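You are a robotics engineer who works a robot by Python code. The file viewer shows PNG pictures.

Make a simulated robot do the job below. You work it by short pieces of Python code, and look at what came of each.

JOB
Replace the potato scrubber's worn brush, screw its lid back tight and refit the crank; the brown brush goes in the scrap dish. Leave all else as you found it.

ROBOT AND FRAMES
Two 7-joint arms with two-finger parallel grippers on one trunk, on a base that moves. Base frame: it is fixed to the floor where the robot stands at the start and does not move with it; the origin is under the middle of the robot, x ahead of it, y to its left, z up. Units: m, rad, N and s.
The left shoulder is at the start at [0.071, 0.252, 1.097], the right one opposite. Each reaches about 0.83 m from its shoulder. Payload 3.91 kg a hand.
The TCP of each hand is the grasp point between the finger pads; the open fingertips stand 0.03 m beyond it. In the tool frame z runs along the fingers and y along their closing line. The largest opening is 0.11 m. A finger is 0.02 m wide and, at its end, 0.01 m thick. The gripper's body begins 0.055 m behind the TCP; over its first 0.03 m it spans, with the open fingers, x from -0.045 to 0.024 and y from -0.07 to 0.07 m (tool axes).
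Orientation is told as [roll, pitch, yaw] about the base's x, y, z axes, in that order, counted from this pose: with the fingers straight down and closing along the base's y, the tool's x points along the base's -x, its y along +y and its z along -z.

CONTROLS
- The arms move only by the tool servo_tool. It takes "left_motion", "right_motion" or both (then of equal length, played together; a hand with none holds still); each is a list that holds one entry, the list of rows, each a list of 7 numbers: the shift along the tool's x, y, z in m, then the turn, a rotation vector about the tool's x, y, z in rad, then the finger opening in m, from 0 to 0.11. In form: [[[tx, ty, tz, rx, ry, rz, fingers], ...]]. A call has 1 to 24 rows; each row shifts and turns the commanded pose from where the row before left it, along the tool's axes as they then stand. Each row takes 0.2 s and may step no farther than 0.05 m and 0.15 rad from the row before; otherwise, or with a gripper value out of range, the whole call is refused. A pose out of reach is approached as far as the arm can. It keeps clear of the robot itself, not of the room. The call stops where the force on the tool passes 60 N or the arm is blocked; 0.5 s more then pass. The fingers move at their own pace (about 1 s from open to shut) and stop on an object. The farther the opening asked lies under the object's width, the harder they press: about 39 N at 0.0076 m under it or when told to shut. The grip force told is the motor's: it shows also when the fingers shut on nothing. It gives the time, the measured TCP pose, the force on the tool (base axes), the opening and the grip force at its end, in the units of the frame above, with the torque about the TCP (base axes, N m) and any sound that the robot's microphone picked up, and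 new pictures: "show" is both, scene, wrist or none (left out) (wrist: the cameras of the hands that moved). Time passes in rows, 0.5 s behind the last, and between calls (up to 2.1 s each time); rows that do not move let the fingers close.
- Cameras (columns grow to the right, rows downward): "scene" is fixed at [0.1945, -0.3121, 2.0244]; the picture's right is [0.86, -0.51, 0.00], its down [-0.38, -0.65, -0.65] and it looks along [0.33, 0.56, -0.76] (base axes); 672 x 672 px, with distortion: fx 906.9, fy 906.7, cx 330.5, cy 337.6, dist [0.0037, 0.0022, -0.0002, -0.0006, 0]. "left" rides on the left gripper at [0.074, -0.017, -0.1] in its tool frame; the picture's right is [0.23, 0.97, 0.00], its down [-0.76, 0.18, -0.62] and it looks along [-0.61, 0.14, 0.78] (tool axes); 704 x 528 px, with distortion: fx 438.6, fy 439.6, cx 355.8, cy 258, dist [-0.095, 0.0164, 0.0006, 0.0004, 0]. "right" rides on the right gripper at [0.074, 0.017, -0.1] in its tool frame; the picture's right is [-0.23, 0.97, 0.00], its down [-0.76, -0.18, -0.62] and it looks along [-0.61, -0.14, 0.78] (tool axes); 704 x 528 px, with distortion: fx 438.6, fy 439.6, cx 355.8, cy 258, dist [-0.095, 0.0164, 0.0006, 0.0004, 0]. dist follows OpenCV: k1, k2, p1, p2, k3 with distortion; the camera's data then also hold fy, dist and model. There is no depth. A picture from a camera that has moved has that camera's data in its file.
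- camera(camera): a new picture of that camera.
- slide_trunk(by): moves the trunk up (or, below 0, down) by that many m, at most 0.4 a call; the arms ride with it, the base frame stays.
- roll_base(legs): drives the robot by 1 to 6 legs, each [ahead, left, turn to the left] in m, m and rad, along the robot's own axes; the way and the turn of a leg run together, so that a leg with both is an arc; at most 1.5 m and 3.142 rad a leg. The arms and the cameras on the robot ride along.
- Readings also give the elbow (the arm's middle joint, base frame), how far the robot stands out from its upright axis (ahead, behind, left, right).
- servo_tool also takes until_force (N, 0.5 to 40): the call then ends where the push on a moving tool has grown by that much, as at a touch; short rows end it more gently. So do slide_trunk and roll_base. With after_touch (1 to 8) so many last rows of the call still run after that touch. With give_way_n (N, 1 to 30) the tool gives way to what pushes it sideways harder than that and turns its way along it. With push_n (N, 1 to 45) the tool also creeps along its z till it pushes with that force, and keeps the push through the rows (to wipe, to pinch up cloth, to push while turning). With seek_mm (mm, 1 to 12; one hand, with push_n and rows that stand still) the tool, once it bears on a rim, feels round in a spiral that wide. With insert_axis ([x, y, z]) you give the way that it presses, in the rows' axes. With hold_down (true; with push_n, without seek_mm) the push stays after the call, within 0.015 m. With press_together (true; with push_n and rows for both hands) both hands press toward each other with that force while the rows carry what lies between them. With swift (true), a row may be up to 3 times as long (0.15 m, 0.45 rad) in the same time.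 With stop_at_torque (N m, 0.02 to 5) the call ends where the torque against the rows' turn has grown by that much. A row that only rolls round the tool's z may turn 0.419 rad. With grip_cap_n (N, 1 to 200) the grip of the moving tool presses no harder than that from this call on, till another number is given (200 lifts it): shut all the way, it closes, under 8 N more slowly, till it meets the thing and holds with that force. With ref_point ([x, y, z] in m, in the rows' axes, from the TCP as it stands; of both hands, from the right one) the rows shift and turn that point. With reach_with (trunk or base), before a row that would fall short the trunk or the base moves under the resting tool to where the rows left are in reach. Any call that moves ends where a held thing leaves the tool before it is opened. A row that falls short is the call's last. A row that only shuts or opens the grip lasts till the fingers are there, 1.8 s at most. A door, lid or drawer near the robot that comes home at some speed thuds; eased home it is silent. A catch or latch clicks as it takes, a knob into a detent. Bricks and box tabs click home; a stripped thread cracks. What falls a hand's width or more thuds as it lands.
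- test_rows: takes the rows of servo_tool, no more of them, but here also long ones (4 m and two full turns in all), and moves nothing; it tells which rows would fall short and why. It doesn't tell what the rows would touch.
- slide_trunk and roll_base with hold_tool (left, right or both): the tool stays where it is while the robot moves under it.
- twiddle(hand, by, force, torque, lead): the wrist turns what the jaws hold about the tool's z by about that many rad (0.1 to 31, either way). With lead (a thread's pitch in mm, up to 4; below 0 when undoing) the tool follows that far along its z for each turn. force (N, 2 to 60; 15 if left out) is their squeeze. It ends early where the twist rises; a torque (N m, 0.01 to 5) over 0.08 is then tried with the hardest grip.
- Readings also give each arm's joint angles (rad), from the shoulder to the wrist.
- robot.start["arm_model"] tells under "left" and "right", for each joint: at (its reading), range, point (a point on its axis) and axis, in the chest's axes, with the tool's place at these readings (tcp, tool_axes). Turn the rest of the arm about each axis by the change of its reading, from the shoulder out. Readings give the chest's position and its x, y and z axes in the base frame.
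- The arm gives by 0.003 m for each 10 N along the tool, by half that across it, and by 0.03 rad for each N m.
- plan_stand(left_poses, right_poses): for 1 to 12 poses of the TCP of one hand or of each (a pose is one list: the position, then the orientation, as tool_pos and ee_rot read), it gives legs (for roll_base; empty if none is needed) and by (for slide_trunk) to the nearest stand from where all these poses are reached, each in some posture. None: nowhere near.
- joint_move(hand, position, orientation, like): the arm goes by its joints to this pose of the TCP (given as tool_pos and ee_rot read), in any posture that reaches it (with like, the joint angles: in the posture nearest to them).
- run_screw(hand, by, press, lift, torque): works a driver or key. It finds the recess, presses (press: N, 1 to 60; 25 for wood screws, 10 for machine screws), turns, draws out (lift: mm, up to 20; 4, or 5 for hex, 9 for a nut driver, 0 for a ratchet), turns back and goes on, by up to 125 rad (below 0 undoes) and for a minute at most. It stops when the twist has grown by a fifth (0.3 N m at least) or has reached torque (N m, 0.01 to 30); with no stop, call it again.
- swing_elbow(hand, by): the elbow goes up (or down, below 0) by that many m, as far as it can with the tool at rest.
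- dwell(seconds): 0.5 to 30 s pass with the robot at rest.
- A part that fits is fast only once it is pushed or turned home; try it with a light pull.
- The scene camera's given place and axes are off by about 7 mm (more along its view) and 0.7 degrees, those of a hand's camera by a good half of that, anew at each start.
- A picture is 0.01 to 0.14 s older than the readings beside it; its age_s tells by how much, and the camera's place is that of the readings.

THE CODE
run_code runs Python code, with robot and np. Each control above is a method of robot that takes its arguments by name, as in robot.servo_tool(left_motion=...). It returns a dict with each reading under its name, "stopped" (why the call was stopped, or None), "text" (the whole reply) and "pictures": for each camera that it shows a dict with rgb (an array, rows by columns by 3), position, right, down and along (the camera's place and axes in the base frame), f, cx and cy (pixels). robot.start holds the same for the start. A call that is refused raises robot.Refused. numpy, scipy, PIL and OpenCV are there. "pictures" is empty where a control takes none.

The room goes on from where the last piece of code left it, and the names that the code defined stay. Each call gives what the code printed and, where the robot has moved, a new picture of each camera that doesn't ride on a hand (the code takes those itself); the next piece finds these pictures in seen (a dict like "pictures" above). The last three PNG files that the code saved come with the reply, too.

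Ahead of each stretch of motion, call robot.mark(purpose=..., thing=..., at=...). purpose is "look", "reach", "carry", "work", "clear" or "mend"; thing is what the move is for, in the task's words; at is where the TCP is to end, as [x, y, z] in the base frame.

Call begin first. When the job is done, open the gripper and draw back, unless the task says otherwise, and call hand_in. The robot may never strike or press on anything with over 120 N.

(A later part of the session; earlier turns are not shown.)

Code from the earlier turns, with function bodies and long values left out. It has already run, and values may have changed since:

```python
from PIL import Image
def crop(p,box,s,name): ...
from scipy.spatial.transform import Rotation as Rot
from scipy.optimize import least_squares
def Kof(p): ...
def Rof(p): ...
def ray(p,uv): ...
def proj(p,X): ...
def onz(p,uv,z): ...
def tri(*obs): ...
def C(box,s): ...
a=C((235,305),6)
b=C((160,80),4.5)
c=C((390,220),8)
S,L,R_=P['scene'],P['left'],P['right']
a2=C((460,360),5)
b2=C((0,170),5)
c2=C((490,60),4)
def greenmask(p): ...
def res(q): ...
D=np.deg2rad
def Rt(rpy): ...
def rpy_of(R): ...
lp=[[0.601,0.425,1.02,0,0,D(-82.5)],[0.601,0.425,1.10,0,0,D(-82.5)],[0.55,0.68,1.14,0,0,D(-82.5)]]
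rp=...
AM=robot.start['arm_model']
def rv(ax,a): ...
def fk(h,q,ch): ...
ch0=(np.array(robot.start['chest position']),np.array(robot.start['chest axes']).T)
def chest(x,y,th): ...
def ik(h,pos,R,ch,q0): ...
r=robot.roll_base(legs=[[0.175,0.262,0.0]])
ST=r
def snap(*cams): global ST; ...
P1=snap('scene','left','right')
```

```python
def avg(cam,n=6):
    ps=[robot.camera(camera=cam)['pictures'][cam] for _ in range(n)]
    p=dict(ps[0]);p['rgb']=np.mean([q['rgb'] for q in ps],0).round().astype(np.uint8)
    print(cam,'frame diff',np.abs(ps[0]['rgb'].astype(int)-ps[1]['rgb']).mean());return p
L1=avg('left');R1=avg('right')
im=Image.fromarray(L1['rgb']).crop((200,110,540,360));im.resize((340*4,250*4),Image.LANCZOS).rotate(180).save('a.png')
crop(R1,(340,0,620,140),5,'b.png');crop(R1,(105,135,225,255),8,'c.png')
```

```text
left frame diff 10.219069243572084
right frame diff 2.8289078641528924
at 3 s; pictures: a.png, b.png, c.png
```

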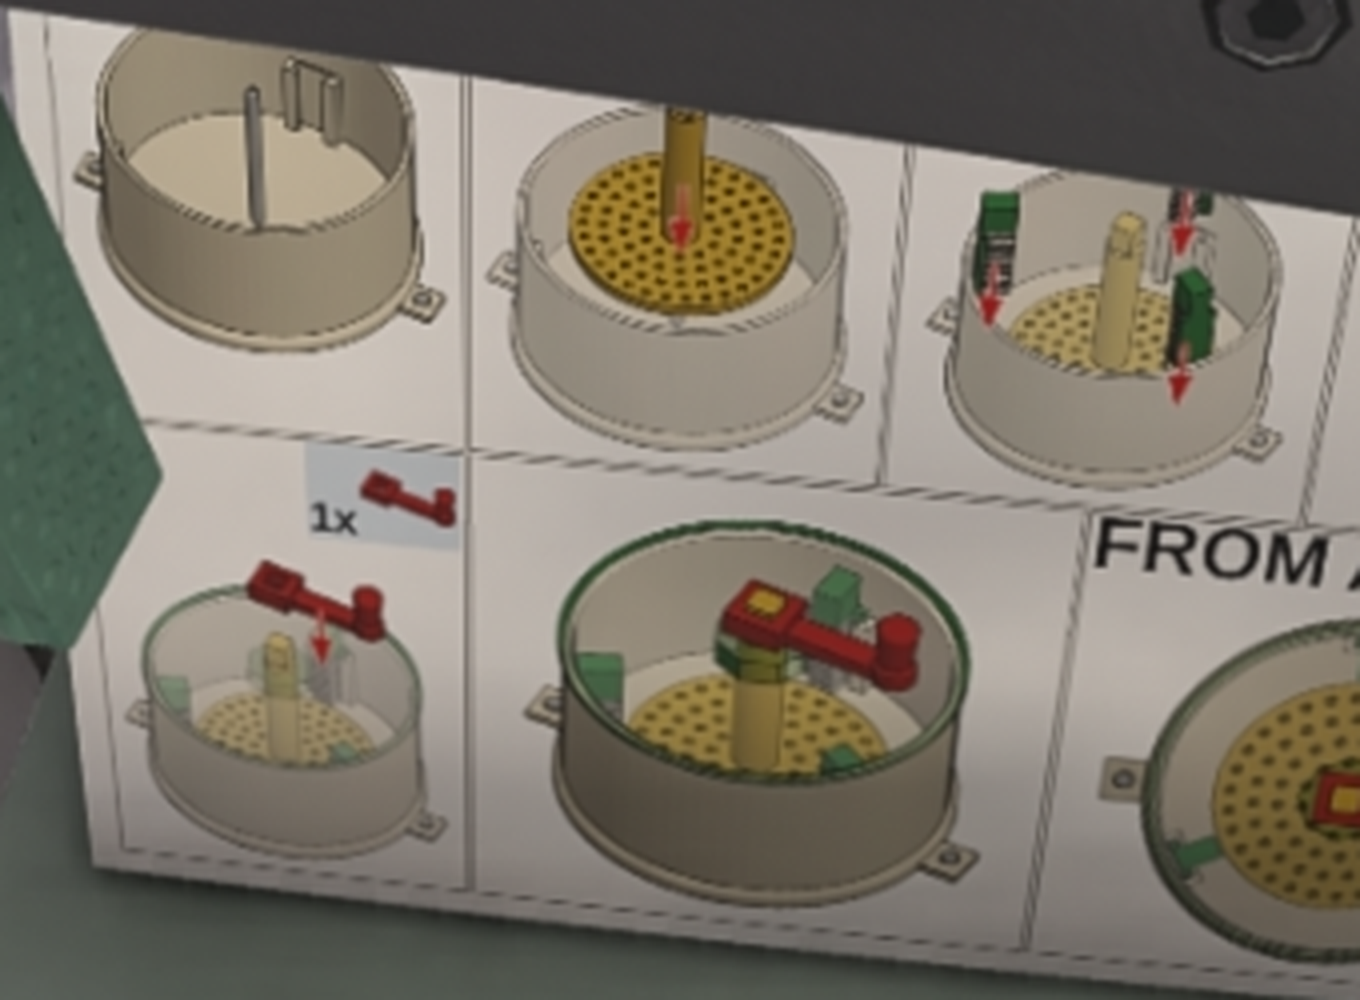

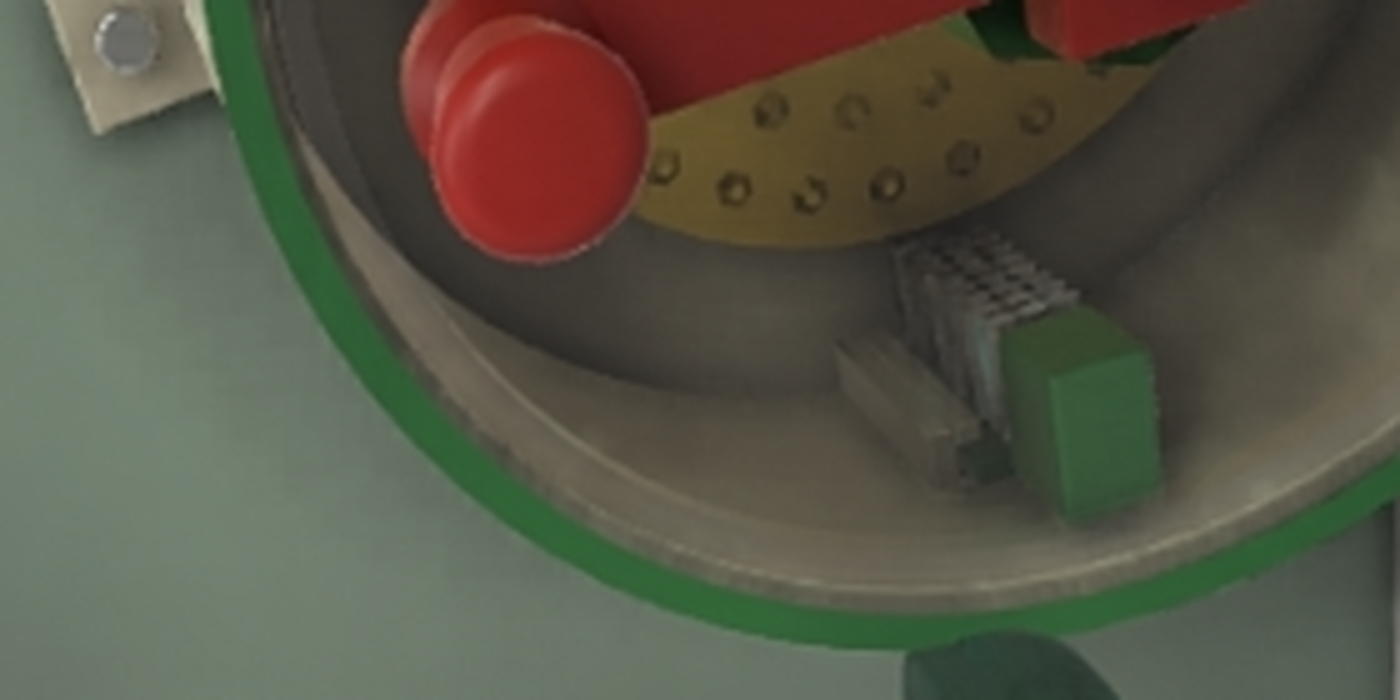

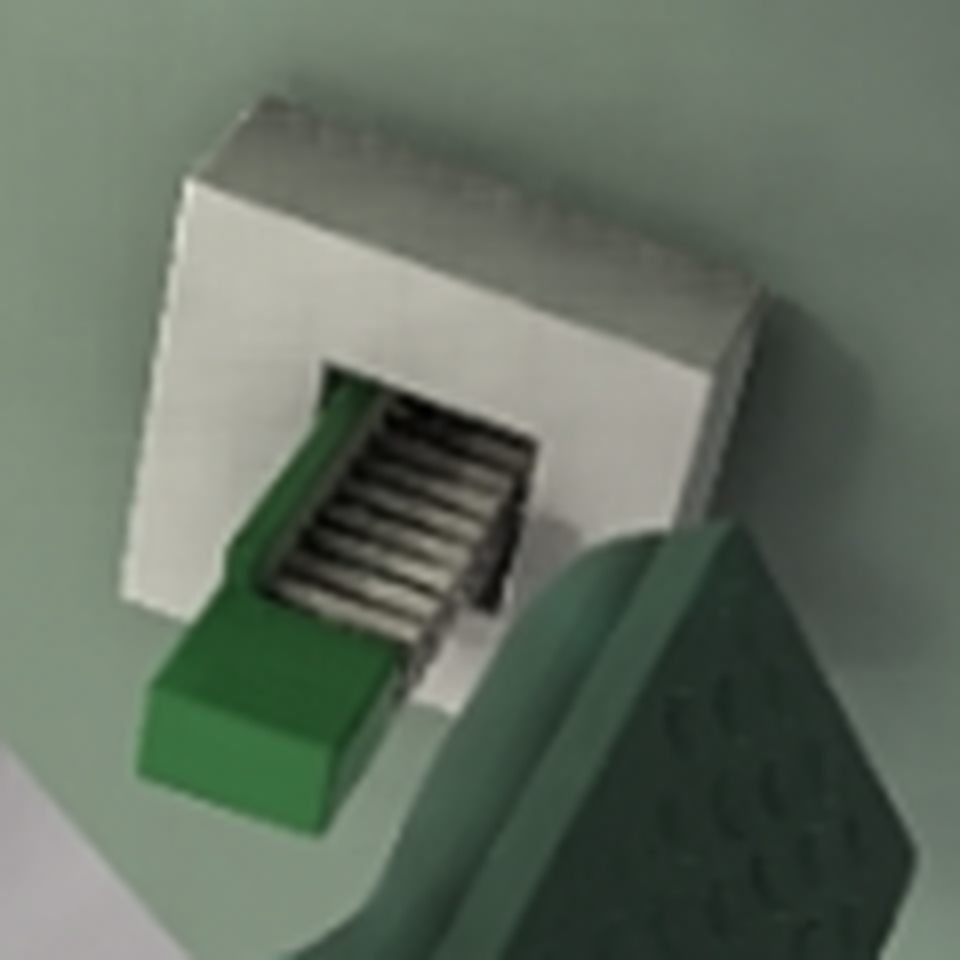

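```python
from scipy.spatial.transform import Slerp
from scipy.interpolate import PchipInterpolator
from PIL import ImageDraw
r=robot.camera(camera='left');print(r['text'])
def pose(h,st=None):
    st=st or ST; return np.array(st[h+'_tool_pos']),Rt(st[h+'_ee_rot'])
for h,p in [('left',L1),('right',R1)]:
    t,R=pose(h)
    print(h,'cam in tool',R.T@(p['position']-t),(R.T@Rof(p)).T)
    print(proj(p,[t+R@np.array([x,y,.03]) for y in(-.055,.055) for x in (.01,-.01)]))
def mosaic(items,name,cols=2):
    ims=[]
    for p,box,s in items:
        im=Image.fromarray(p['rgb']).crop(box);ims.append(im.resize((int(im.width*s),int(im.height*s)),Image.BICUBIC))
    w=max(i.width for i in ims);hh=max(i.height for i in ims)
    M=Image.new('RGB',(w*cols,hh*((len(ims)+cols-1)//cols)))
    for k,i in enumerate(ims):M.paste(i,((k%cols)*w,(k//cols)*hh))
    M.save(name)
mosaic([(L1,(130,110,230,210),6),(L1,(480,180,580,280),6),(R1,(150,180,250,280),6),(R1,(490,110,590,210),6)],'a.png')
```

```text
taken
left cam in tool [ 0.0726 -0.0184 -0.0983] [[ 0.2268  0.9739  0.0019]
 [-0.7613  0.1785 -0.6233]
 [-0.6074  0.14    0.782 ]]
[[196.1618 132.4927]
 [195.2226 187.6595]
 [523.1744 202.0197]
 [499.0938 247.1783]]
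right cam in tool [ 0.0737  0.0186 -0.1003] [[-0.2281  0.9736  0.0013]
 [-0.762  -0.1777 -0.6227]
 [-0.606  -0.1431  0.7825]]
[[193.0894 202.2413]
 [216.519  246.7462]
 [515.1987 133.8845]
 [516.2307 188.2257]]
at 3 s; pictures: a.png
```

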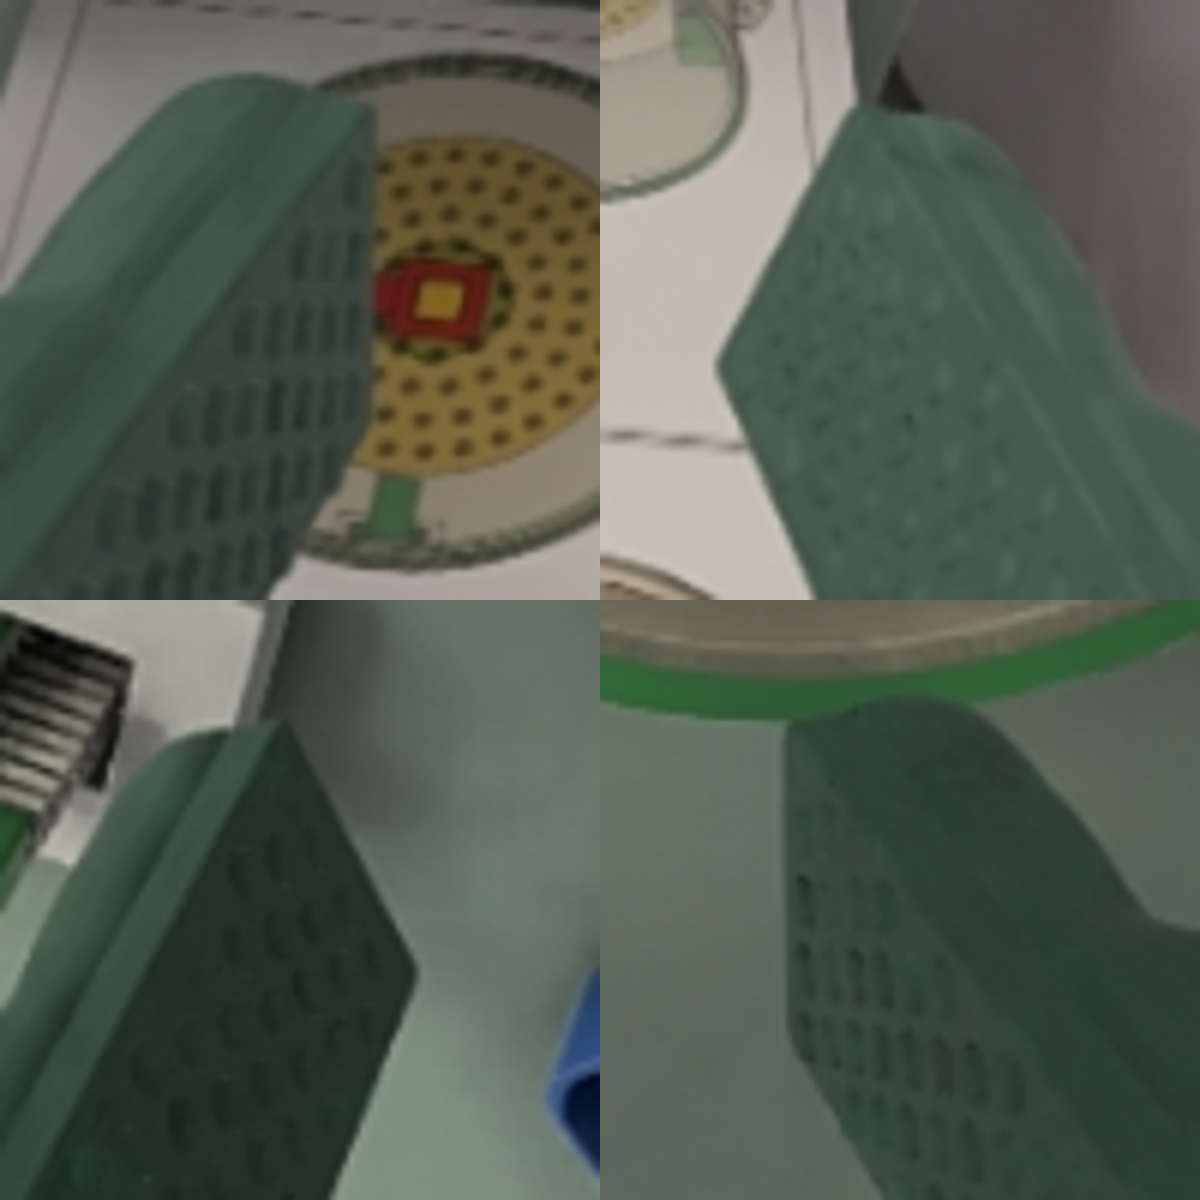

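```python
def Ry(yaw_deg): return Rt([0,0,D(yaw_deg)])
def traj(h,wps,n=None,step=0.04,ang=0.13,start=None):
    """wps: list of (pos,R,opening); smooth path, eased at both ends"""
    p0,R0_=start[:2] if start else pose(h); w0=start[2] if start and len(start)>2 else GRIP[h]
    ps=np.array([p0]+[w[0] for w in wps],float);Rs=Rot.from_matrix([R0_]+[w[1] for w in wps]);ws=np.array([w0]+[w[2] for w in wps])
    seg=np.maximum(np.linalg.norm(np.diff(ps,axis=0),axis=1)/step,(Rs[:-1].inv()*Rs[1:]).magnitude()/ang)+1e-6
    s=np.r_[0,np.cumsum(seg)]
    if n is None: n=int(np.ceil(s[-1]*1.05+1))
    v=np.ones(n)
    if n>2: v[0]=v[-1]=.5
    u=np.minimum(np.cumsum(v)/v.sum()*s[-1],s[-1])
    P_=PchipInterpolator(s,ps)(u);RR=Slerp(s,Rs)(u).as_matrix();W=np.interp(u,s,ws)
    rows=[];p,R=p0,R0_
    for pp,Rr,w in zip(P_,RR,W):
        rows.append([float(x) for x in np.r_[R.T@(pp-p),Rot.from_matrix(R.T@Rr).as_rotvec(),w]]);p,R=pp,Rr
    return rows
GRIP={'left':.11,'right':.11};LOG=[]
def rep(r,hs):
    print('t',r['time'],'stopped:',r['stopped'])
    for h in hs: print(' ',h,r[h+'_tool_pos'],np.rad2deg(r[h+'_ee_rot']).round(2),'F',r[h+'_contact_force'],'T',r[h+'_torque'],'w',r[h+'_gripper_width'],r[h+'_grasp_force'],'q',r[h+'_joint angles'])
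    for k,v in r.items():
        if k not in robot.start: print('  *',k,v)
def servo(left=None,right=None,**kw):
    global ST
    a={}
    if left is not None:a['left_motion']=[left]
    if right is not None:a['right_motion']=[right]
    r=robot.servo_tool(**a,**kw);ST=r;LOG.append({k:v for k,v in r.items() if k!='pictures'})
    if left is not None:GRIP['left']=left[-1][6]
    if right is not None:GRIP['right']=right[-1][6]
    rep(r,[h for h,x in(('left',left),('right',right)) if x is not None]);return r
rl_=traj('left',[([.595,.55,1.16],Ry(-52),.07),([.601,.425,1.085],Ry(-82.5),.05)])
rr_=traj('right',[([.615,.205,1.14],Ry(-25),.09),([.60,.19,1.125],Ry(-50),.07)],n=len(rl_))
print(len(rl_),robot.test_rows(left_motion=[rl_],right_motion=[rr_])['text'])
```

```text
13 every row is in reach
at 3 s; pictures: scene
```

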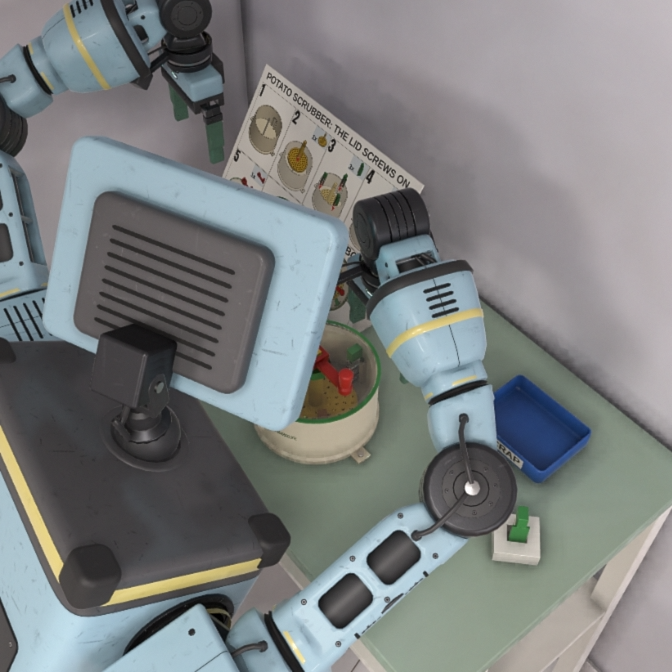

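```python
robot.mark(purpose="reach",thing="crank",at=[.601,.425,1.085])
r=servo(left=rl_,right=rr_)
L2=avg('left');R2=avg('right');ST2=ST
for h,p in [('left',L2),('right',R2)]:
    t,R=pose(h);print(h,'cam in tool',R.T@(p['position']-t),(R.T@Rof(p)).T)
crop(L2,(0,0,704,528),2,'a.png');crop(R2,(0,0,704,528),2,'b.png')
```

```text
t 6.2 stopped: None
  left [0.6016, 0.4238, 1.0841] [  0.     0.   -82.39] F [0.0, -0.2, -0.5] T [0.01, 0.02, 0.02] w 0.049 0.1 q [-0.25, 2.513, 1.157, 1.958, 2.189, -1.449, -0.295]
  right [0.5994, 0.1907, 1.1256] [  0.    -0.17 -50.13] F [-0.3, -0.1, 0.0] T [0.03, 0.01, -0.03] w 0.069 0.1 q [2.62, 0.45, -1.534, 1.785, 2.093, -1.723, 2.267]
  * left joints allow a turn about the tool's z of [2.967, -3.316]
  * right joints allow a turn about the tool's z of [0.873, -5.411]
left frame diff 4.469146364210284
right frame diff 4.164277720385675
left cam in tool [ 0.0747 -0.0166 -0.0994] [[ 0.2255  0.9742  0.0006]
 [-0.7613  0.1766 -0.6239]
 [-0.608   0.1402  0.7815]]
right cam in tool [ 0.0736  0.0194 -0.0998] [[-0.2265  0.974   0.0006]
 [-0.761  -0.1766 -0.6243]
 [-0.6079 -0.1419  0.7812]]
at 6 s; pictures: scene, a.png, b.png
```

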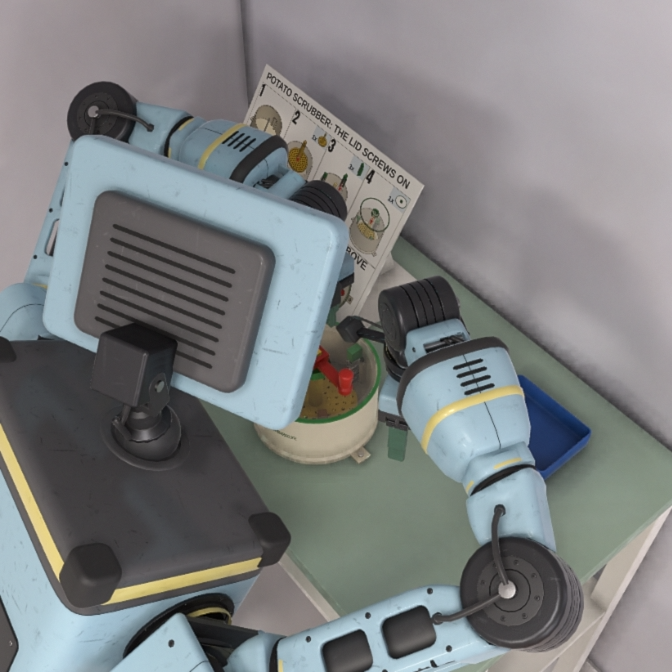

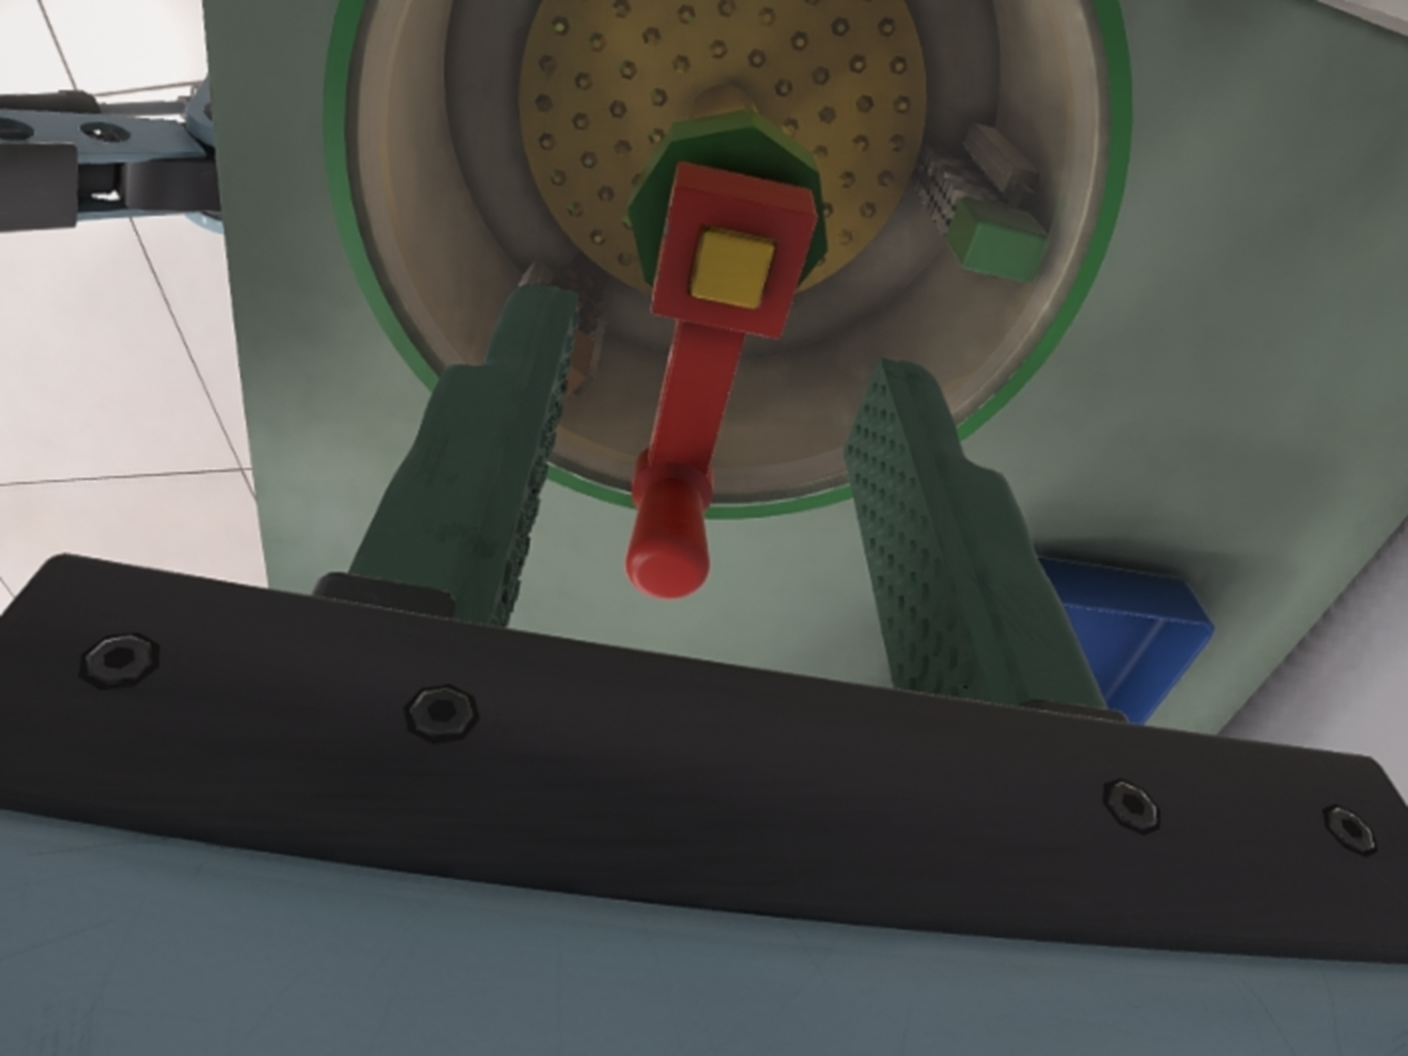

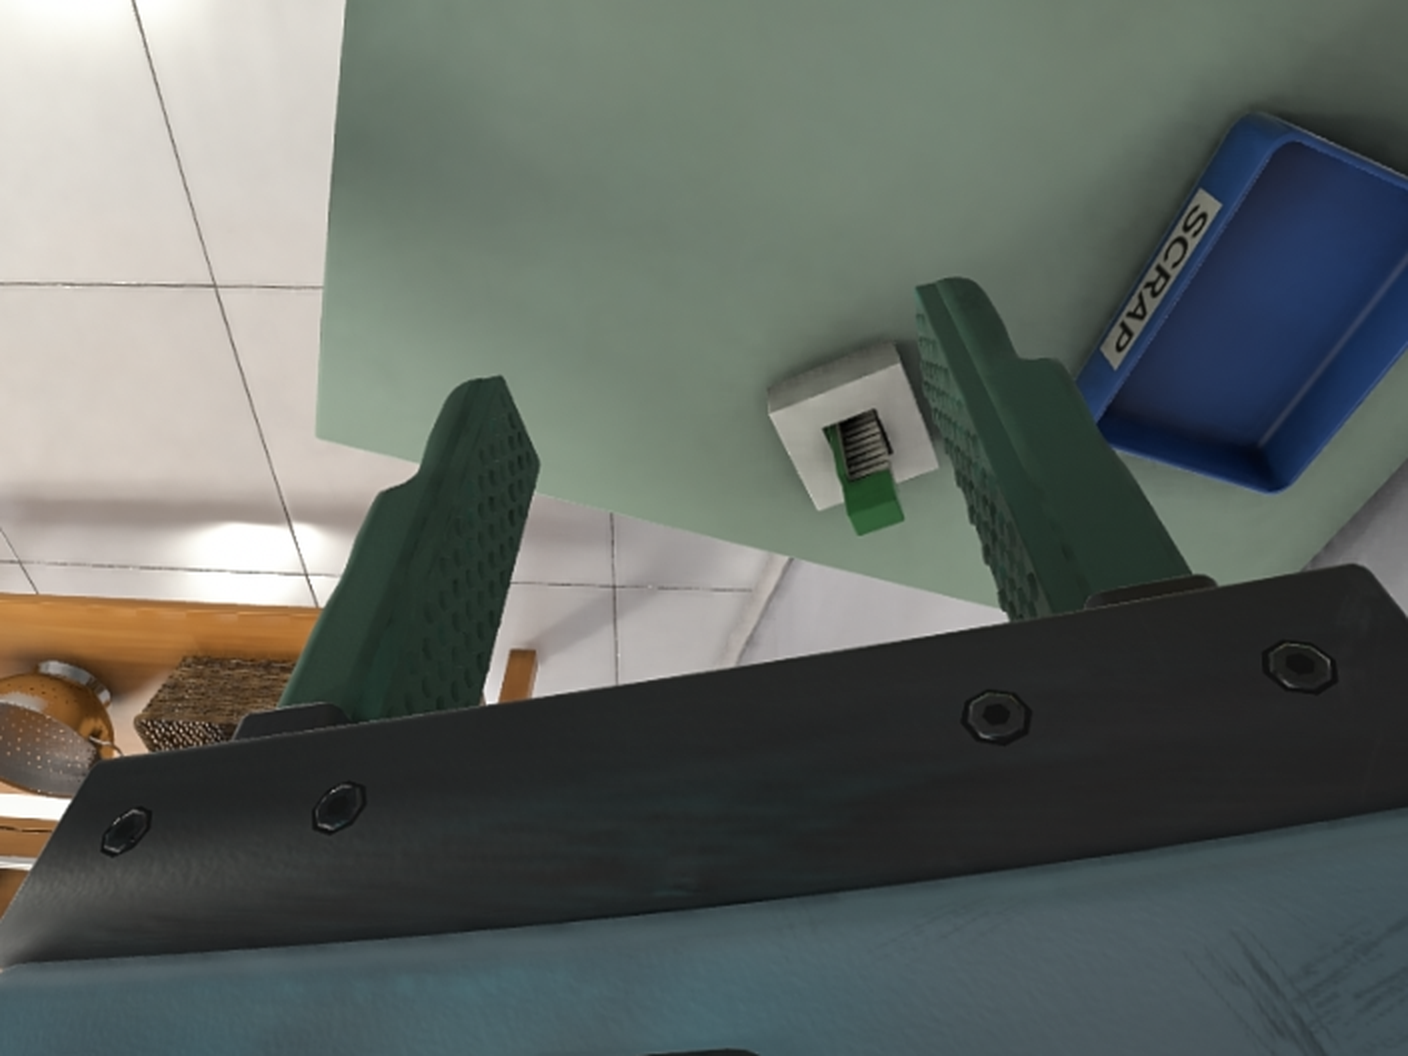

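```python
print(L2['position'],R2['position'],robot.camera(camera='right')['pictures']['right']['position'])
crop(L2,(300,40,430,180),8,'a.png');crop(R2,(370,160,490,280),8,'b.png');crop(L,(235,200,315,280),12,'c.png')
```

```text
[0.5753 0.4956 1.1835] [0.5669 0.2599 1.2252] [0.5669 0.2599 1.2252]
at 6 s; pictures: a.png, b.png, c.png
```

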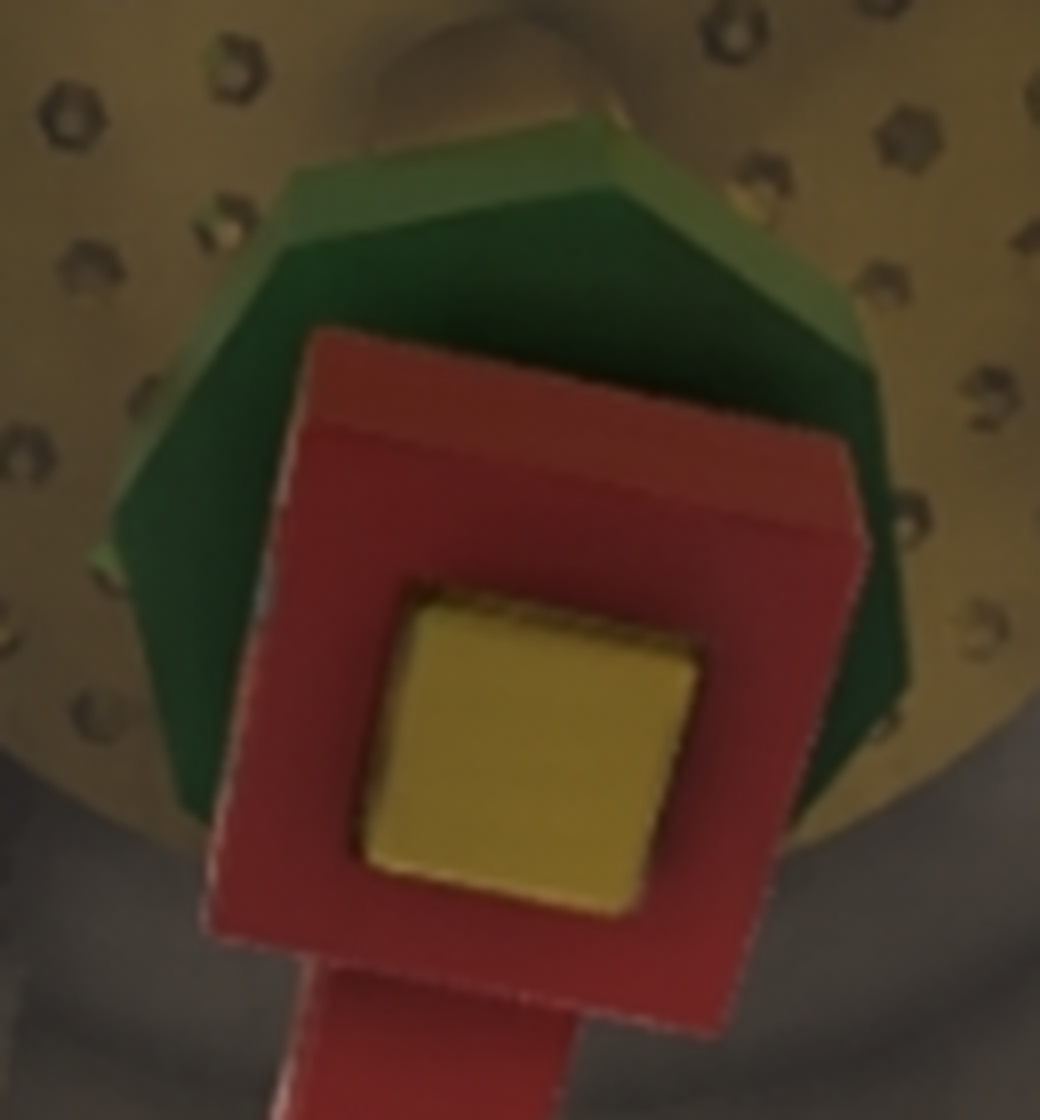

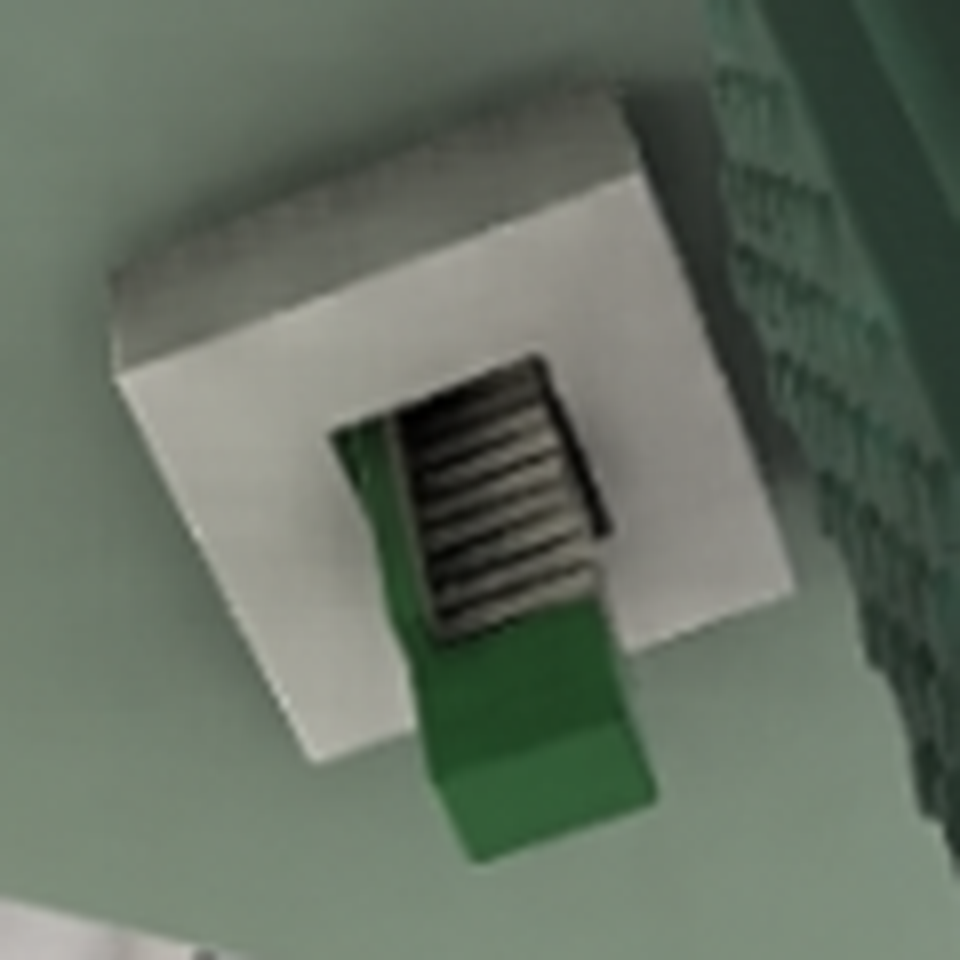

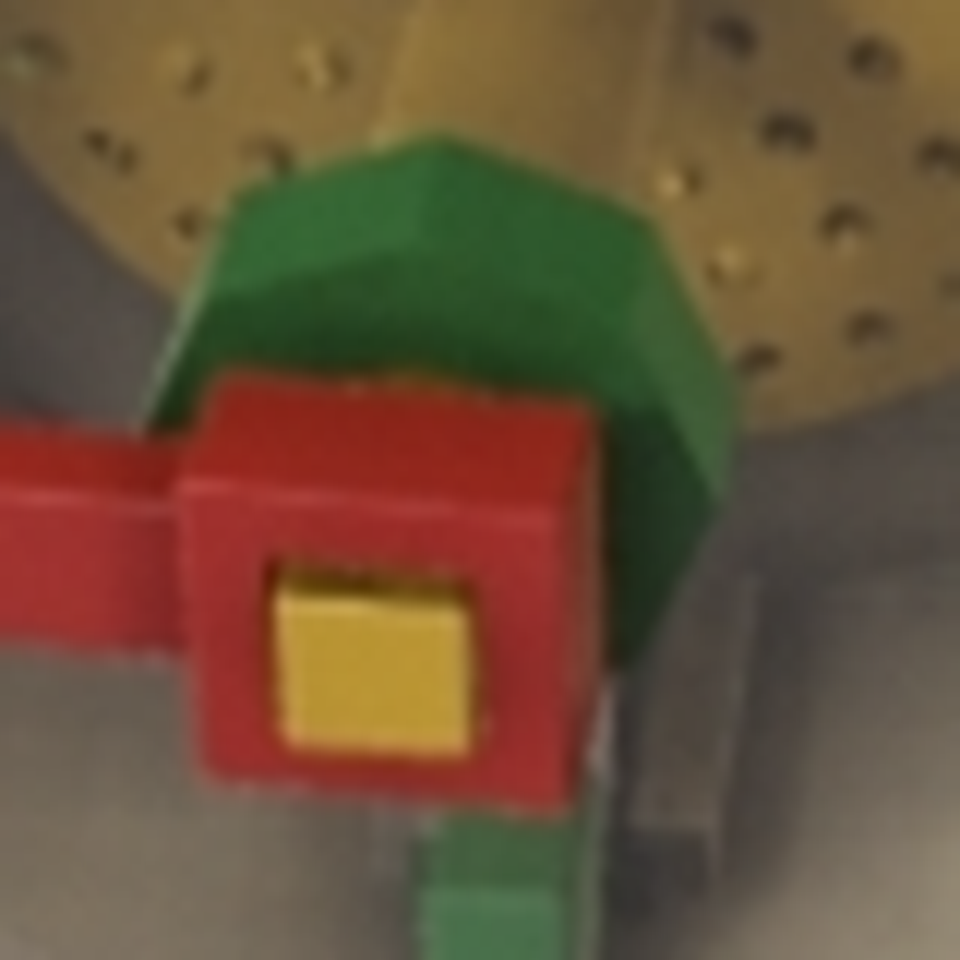

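```python
l2=C((300,40),8);r2=C((370,160),8);l0=C((235,200),12);r1=C((105,135),8);r1b=C((340,0),5);f2=C((0,0),2)
V={'S':('scene',S),'L0':('left',L),'L2':('left',L2),'R0':('right',R_),'R1':('right',R1),'R2':('right',R2)}
OBS={
'hub++':{'S':a(490,222),'L0':l0(570,812),'L2':l2(869,540)},
'hub+-':{'S':a(563,298),'L0':l0(200,778),'L2':l2(719,1037),'R1':r1b(1078,60)},
'hub--':{'S':a(472,355),'L0':l0(180,482),'L2':l2(203,935)},
'hub-+':{'S':a(397,281),'L0':l0(560,513),'L2':l2(299,424)},
'hubb-+':{'L0':l0(598,402),'L2':l2(315,322)},
'handle':{'S':a(667,415),'L0':b(110,818),'R1':r1b(543,148)},
'knobA':{'L0':l0(722,500),'L2':l2(620,186)},
'knobB':{'L0':l0(622,322),'L2':l2(283,247)},
'knobAb':{'L0':l0(745,398),'L2':l2(605,112)},
'knobBb':{'L0':l0(648,220),'L2':l2(293,172)},
'knobC':{'L0':l0(415,235),'L2':l2(110,520)},
'g1a':{'L2':f2(1046,236),'R1':r1b(1163,495)},
'g1b':{'L2':f2(1031,283),'R1':r1b(1068,523)},
'g1c':{'L2':f2(961,266),'R1':r1b(1052,377)},
'g1d':{'L2':f2(975,221),'R1':r1b(1151,350)},
'boltR':{'R0':c2(736,330),'R1':r1b(128,42)},
'bk1':{'S':a2(172,762),'R0':c(799,402),'R1':r1(714,373),'R2':r2(641,172)},
'bk2':{'R0':c(412,250),'R1':r1(187,178),'R2':r2(116,377)},
'bk3':{'S':a2(401,985),'R0':c(175,567),'R1':r1(121,596),'R2':r2(313,765)},
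'bk4':{'S':a2(398,786),'R2':r2(796,591)},
'bk2b':{'R0':c(385,148),'R1':r1(262,95),'R2':r2(108,272)},
'h1':{'S':a2(236,824),'R0':c(616,449),'L0':b2(102,284),'R1':r1(540,438),'R2':r2(539,352)},
'h2':{'S':a2(236,903),'R0':c(467,390),'L0':b2(12,220),'R1':r1(325,360),'R2':r2(328,433)},
'sp1':{'S':a2(294,797),'R0':c(527,733),'R1':r1(150,682),'R2':r2(437,782)},
'sp2':{'S':a2(340,799),'R0':c(470,798),'R1':r1(136,774),'R2':r2(476,865)},
'sp3':{'S':a2(343,733),'R1':r1(322,838),'R2':r2(660,799)},
'sp4':{'S':a2(295,731),'R1':r1(335,746),'R2':r2(622,716)},
}
NOM={'left':(np.array([.074,-.0173,-.1]),np.array([[.2268,.9739,0],[-.7612,.1773,-.6238],[-.6075,.1415,.7816]]).T),
     'right':(np.array([.074,.0173,-.1]),np.array([[-.2268,.9739,0],[-.7612,-.1773,-.6238],[-.6075,-.1415,.7816]]).T)}
def toolcam(h):
    p=dict(L if h=='left' else R_);p['position']=NOM[h][0];p['right'],p['down'],p['along']=NOM[h][1].T;return p
def corr(p,d):
    q=dict(p);R=Rof(p);q['position']=np.array(p['position'])+R@d[:3];q['right'],q['down'],q['along']=(R@Rot.from_rotvec(d[3:6]).as_matrix()).T;return q
TIP={'left':[(192.2,126.9),(191.4,180.4),(522.6,196.9),(498.8,240.9)],'right':[(196.1,199.2),(219.4,241.6),(520.4,130.3),(520.8,182.6)]}
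SCR={'left':[f2(119,659),f2(442,712),f2(1132,805),f2(1351,829)],'right':[f2(126,831),f2(339,807),f2(996,716),f2(1299,665)]}
def BA(verbose=True):
    global CAL,PT,VC
    names=list(OBS);vn=[v for v in V if v!='S']
    X0=np.array([tri(*[(V[v][1],uv) for v,uv in OBS[n].items()])[0] for n in names])
    s1=tri((toolcam('left'),SCR['left'][3]),(toolcam('right'),SCR['right'][3]))[0];s2=tri((toolcam('left'),SCR['left'][2]),(toolcam('right'),SCR['right'][2]))[0]
    x0=np.r_[np.zeros(18),[.01,.055,.03],s1,s2,np.zeros(6*len(vn)),X0.ravel()]
    idx={v:[i for i,n in enumerate(names) if v in OBS[n]] for v in V}
    def un(x):
        cal={'scene':x[:6],'left':x[6:12],'right':x[12:18]};dv=dict(zip(vn,x[27:27+6*len(vn)].reshape(-1,6)));dv['S']=np.zeros(6)
        return cal,dv,x[27+6*len(vn):].reshape(-1,3)
    def res(x):
        cal,dv,X=un(x);out=[]
        for v,(cn,p) in V.items():
            if idx[v]: out.append(((proj(corr(p,cal[cn]+dv[v]),X[idx[v]])-np.array([OBS[names[i]][v] for i in idx[v]]))/.5).ravel())
        for h in('left','right'):
            tc=corr(toolcam(h),cal[h]);tx,ty,tz=x[18:21]
            out.append(((proj(tc,[[sx*tx,sy*ty,tz] for sy in(-1,1) for sx in(1,-1)])-TIP[h])/.7).ravel())
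            m=np.array([1,-1,1]);out.append(((proj(tc,[x[21:24]*m,x[24:27]*m,x[24:27],x[21:24]])-SCR[h])/.5).ravel())
            out.append(cal[h]/np.r_[[.0025]*3,[.005]*3])
        out.append(cal['scene']/np.r_[.005,.005,.008,[.009]*3]);out.append((x[18:21]-[.01,.055,.03])/[.001,.0007,.002])
        for v in vn: out.append(dv[v]/np.r_[[.0005]*3,[.0008]*3])
        return np.concatenate(out)
    f=least_squares(res,x0,x_scale=.001,loss='soft_l1',f_scale=2);cal,dv,X=un(f.x)
    CAL=cal;PT=dict(zip(names,X));VC={v:corr(p,cal[cn]+dv[v]) for v,(cn,p) in V.items()}
    if verbose:
        print('rms',np.sqrt((f.fun**2).mean()),'tip',f.x[18:27]);[print(k,v) for k,v in cal.items()];[print(k,v) for k,v in dv.items()]
        for n in names: print(n,PT[n],{v:round(float(np.linalg.norm(proj(VC[v],PT[n])[0]-uv)),1) for v,uv in OBS[n].items()})
BA()
hub=np.mean([PT['hub'+k] for k in('++','+-','--','-+')],0);print('hub',hub)
e=(PT['hub+-']-PT['hub++'])+(PT['hub--']-PT['hub-+']);print(np.degrees(np.arctan2(e[1],e[0])),np.linalg.norm(e)/2)
e=(PT['hub++']-PT['hub-+'])+(PT['hub+-']-PT['hub--']);print(np.degrees(np.arctan2(e[1],e[0])),np.linalg.norm(e)/2)
```

```text
rms 0.4983579421581526 tip [ 0.0096  0.0552  0.03    0.0226  0.0455 -0.0629  0.0226  0.0249 -0.0629]
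scene [ 0.0001  0.0015 -0.0095 -0.0031  0.0023  0.0035]
left [-0.0019  0.0024  0.0033  0.0059  0.0054  0.003 ]
right [-0.0004  0.0006 -0.0001 -0.0056 -0.0002  0.0014]
L0 [ 0.0001 -0.     -0.      0.0002  0.0001  0.0004]
L2 [ 0.0002 -0.0001 -0.0002  0.0001  0.0002  0.0002]
R0 [ 0.0003  0.0002  0.0002 -0.0002  0.0002  0.0002]
R1 [-0.0003 -0.0001 -0.0001  0.0001 -0.0001 -0.0007]
R2 [-0.0003  0.0001  0.0001 -0.0002 -0.0003 -0.0001]
S [0. 0. 0. 0. 0. 0.]
hub++ [0.6179 0.4418 1.0043] {'S': 0.2, 'L0': 0.2, 'L2': 0.1}
hub+- [0.6218 0.4128 1.0037] {'S': 0.5, 'L0': 0.4, 'L2': 0.4, 'R1': 0.3}
hub-- [0.5929 0.4084 1.0036] {'S': 0.2, 'L0': 0.1, 'L2': 0.1}
hub-+ [0.5885 0.4372 1.0047] {'S': 0.1, 'L0': 0.1, 'L2': 0.1}
hubb-+ [0.5886 0.4381 0.9899] {'L0': 0.0, 'L2': 0.0}
handle [0.6155 0.3548 1.0227] {'S': 0.5, 'L0': 0.2, 'R1': 0.2}
knobA [0.6024 0.4487 0.9812] {'L0': 0.4, 'L2': 0.2}
knobB [0.5862 0.4391 0.9818] {'L0': 0.4, 'L2': 0.2}
knobAb [0.6019 0.4493 0.9673] {'L0': 0.2, 'L2': 0.1}
knobBb [0.5861 0.4395 0.9671] {'L0': 0.4, 'L2': 0.2}
knobC [0.5818 0.4214 0.9823] {'L0': 0.6, 'L2': 0.3}
g1a [0.6915 0.4451 0.953 ] {'L2': 0.8, 'R1': 1.2}
g1b [0.694  0.432  0.9537] {'L2': 0.4, 'R1': 0.6}
g1c [0.6729 0.4291 0.9539] {'L2': 0.4, 'R1': 0.4}
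g1d [0.6705 0.4417 0.9545] {'L2': 0.8, 'R1': 1.2}
boltR [0.6212 0.316  0.8647] {'R0': 0.6, 'R1': 0.4}
bk1 [0.727  0.1257 0.8822] {'S': 0.4, 'R0': 0.2, 'R1': 0.1, 'R2': 0.2}
bk2 [0.688  0.0759 0.8826] {'R0': 0.0, 'R1': 0.1, 'R2': 0.1}
bk3 [0.7379 0.0369 0.8826] {'S': 0.3, 'R0': 0.3, 'R1': 0.0, 'R2': 0.0}
bk4 [0.777  0.0863 0.882 ] {'S': 0.2, 'R2': 0.1}
bk2b [0.6882 0.0758 0.8595] {'R0': 0.1, 'R1': 0.3, 'R2': 0.4}
h1 [0.7302 0.1004 0.882 ] {'S': 0.1, 'R0': 0.2, 'L0': 0.6, 'R1': 0.3, 'R2': 0.3}
h2 [0.7138 0.0805 0.883 ] {'S': 0.3, 'R0': 0.1, 'L0': 0.5, 'R1': 0.3, 'R2': 0.2}
sp1 [0.7218 0.0781 0.9397] {'S': 0.3, 'R0': 0.2, 'R1': 0.4, 'R2': 0.4}
sp2 [0.7318 0.0704 0.9402] {'S': 0.4, 'R0': 0.3, 'R1': 0.1, 'R2': 0.1}
sp3 [0.745  0.0864 0.9395] {'S': 0.3, 'R1': 0.1, 'R2': 0.3}
sp4 [0.7347 0.0938 0.9392] {'S': 0.0, 'R1': 0.4, 'R2': 0.4}
hub [0.6053 0.425  1.0041]
-81.76681129672049 0.02919025922982604
8.726824450533456 0.029483526509278477
at 6 s; pictures: none, as the robot has not moved
```

```python
def still(w,n=1): return [[0,0,0,0,0,0,float(w)] for _ in range(n)]
robot.mark(purpose="reach",thing="crank",at=[.6053,.425,1.019])
rows=traj('left',[([.605,.425,1.05],Ry(-81.6),.049),([.6053,.425,1.019],Ry(-81.6),.049)],step=.02)
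r=servo(left=rows+still(0,3))
L3=avg('left');ST3=ST;crop(L3,(150,40,550,340),3,'a.png')
def tool_from_cam(h,p):
    u,s,vt=np.linalg.svd(NOM[h][1]);R=Rof(p)@(u@vt).T;return np.array(p['position'])-R@NOM[h][0],R
print(tool_from_cam('left',L3)[0])
```

```text
t 8.7 stopped: None
  left [0.6052, 0.4268, 1.0177] [  0.06   0.   -81.59] F [-0.3, -0.1, -0.1] T [0.0, 0.0, -0.01] w 0.0293 38.8 q [-0.393, 2.489, 1.143, 2.04, 2.032, -1.356, -0.206]
  * left_mean force [-0.09, 0.03, 0.15]
  * right_mean force [-0.2, -0.18, -0.15]
  * left joints allow a turn about the tool's z of [2.793, -3.316]
left frame diff 4.842591396923783
[0.6079 0.4257 1.0181]
at 9 s; pictures: scene, a.png
```

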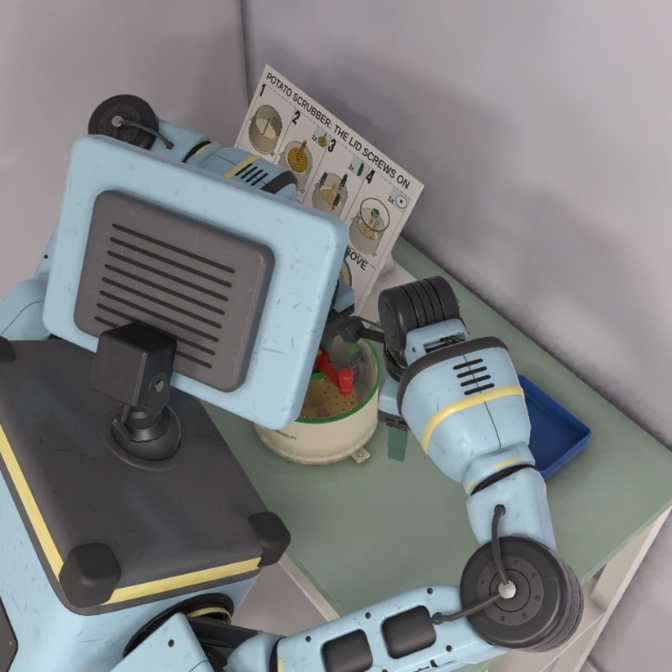

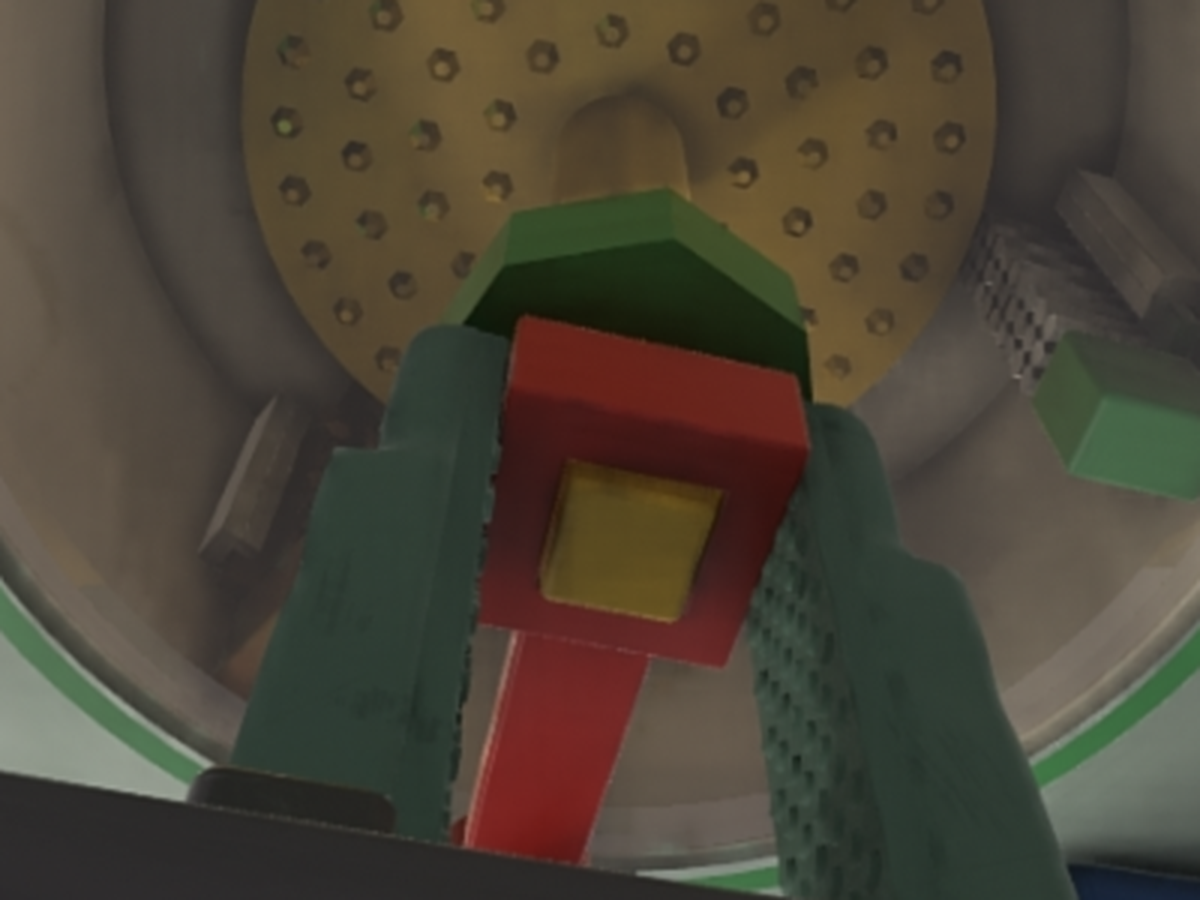

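```python
def fkr(h,st):
    p,R,_=fk(h,st[h+'_joint angles'],(np.array(st['chest position']),np.array(st['chest axes']).T));return p,R
robot.mark(purpose="work",thing="crank",at=[.6053,.425,1.053])
r=servo(left=[[0,0,-d,0,0,0,0] for d in(.002,.003,.004,.005,.006,.008,.006)])
L4=avg('left');ST4=ST;crop(L4,(150,40,550,340),3,'a.png')
for st,p in[(ST2,L2),(ST3,L3),(ST4,L4)]:
    print(st['left_tool_pos'],tool_from_cam('left',p)[0],fkr('left',st)[0],st['chest position'],st['robot x, y, heading'],st['right_tool_pos'],fkr('right',st)[0])
```

```text
t 10.5 stopped: None
  left [0.6052, 0.4274, 1.0532] [  0.06   0.   -81.59] F [-0.4, -0.3, -0.2] T [0.01, 0.0, -0.02] w 0.0293 38.6 q [-0.335, 2.491, 1.176, 1.995, 2.105, -1.422, -0.239]
  * left joints allow a turn about the tool's z of [2.967, -3.316]
left frame diff 10.469439601985767
[0.6016, 0.4238, 1.0841] [0.6021 0.4245 1.0835] [0.6013 0.4245 1.083 ] [0.2309, 0.2666, 1.1073] [0.1757, 0.2674, 0.005] [0.5994, 0.1907, 1.1256] [0.6006 0.1909 1.1257]
[0.6052, 0.4268, 1.0177] [0.6079 0.4257 1.0181] [0.6059 0.4261 1.0167] [0.2314, 0.2666, 1.1073] [0.1757, 0.2674, 0.005] [0.5994, 0.1906, 1.1257] [0.6015 0.1909 1.1253]
[0.6052, 0.4274, 1.0532] [0.6065 0.4261 1.0545] [0.6059 0.4264 1.0532] [0.2314, 0.2666, 1.1073] [0.1757, 0.2674, 0.005] [0.5993, 0.1907, 1.1257] [0.6015 0.1909 1.1253]
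at 11 s; pictures: scene, a.png
```

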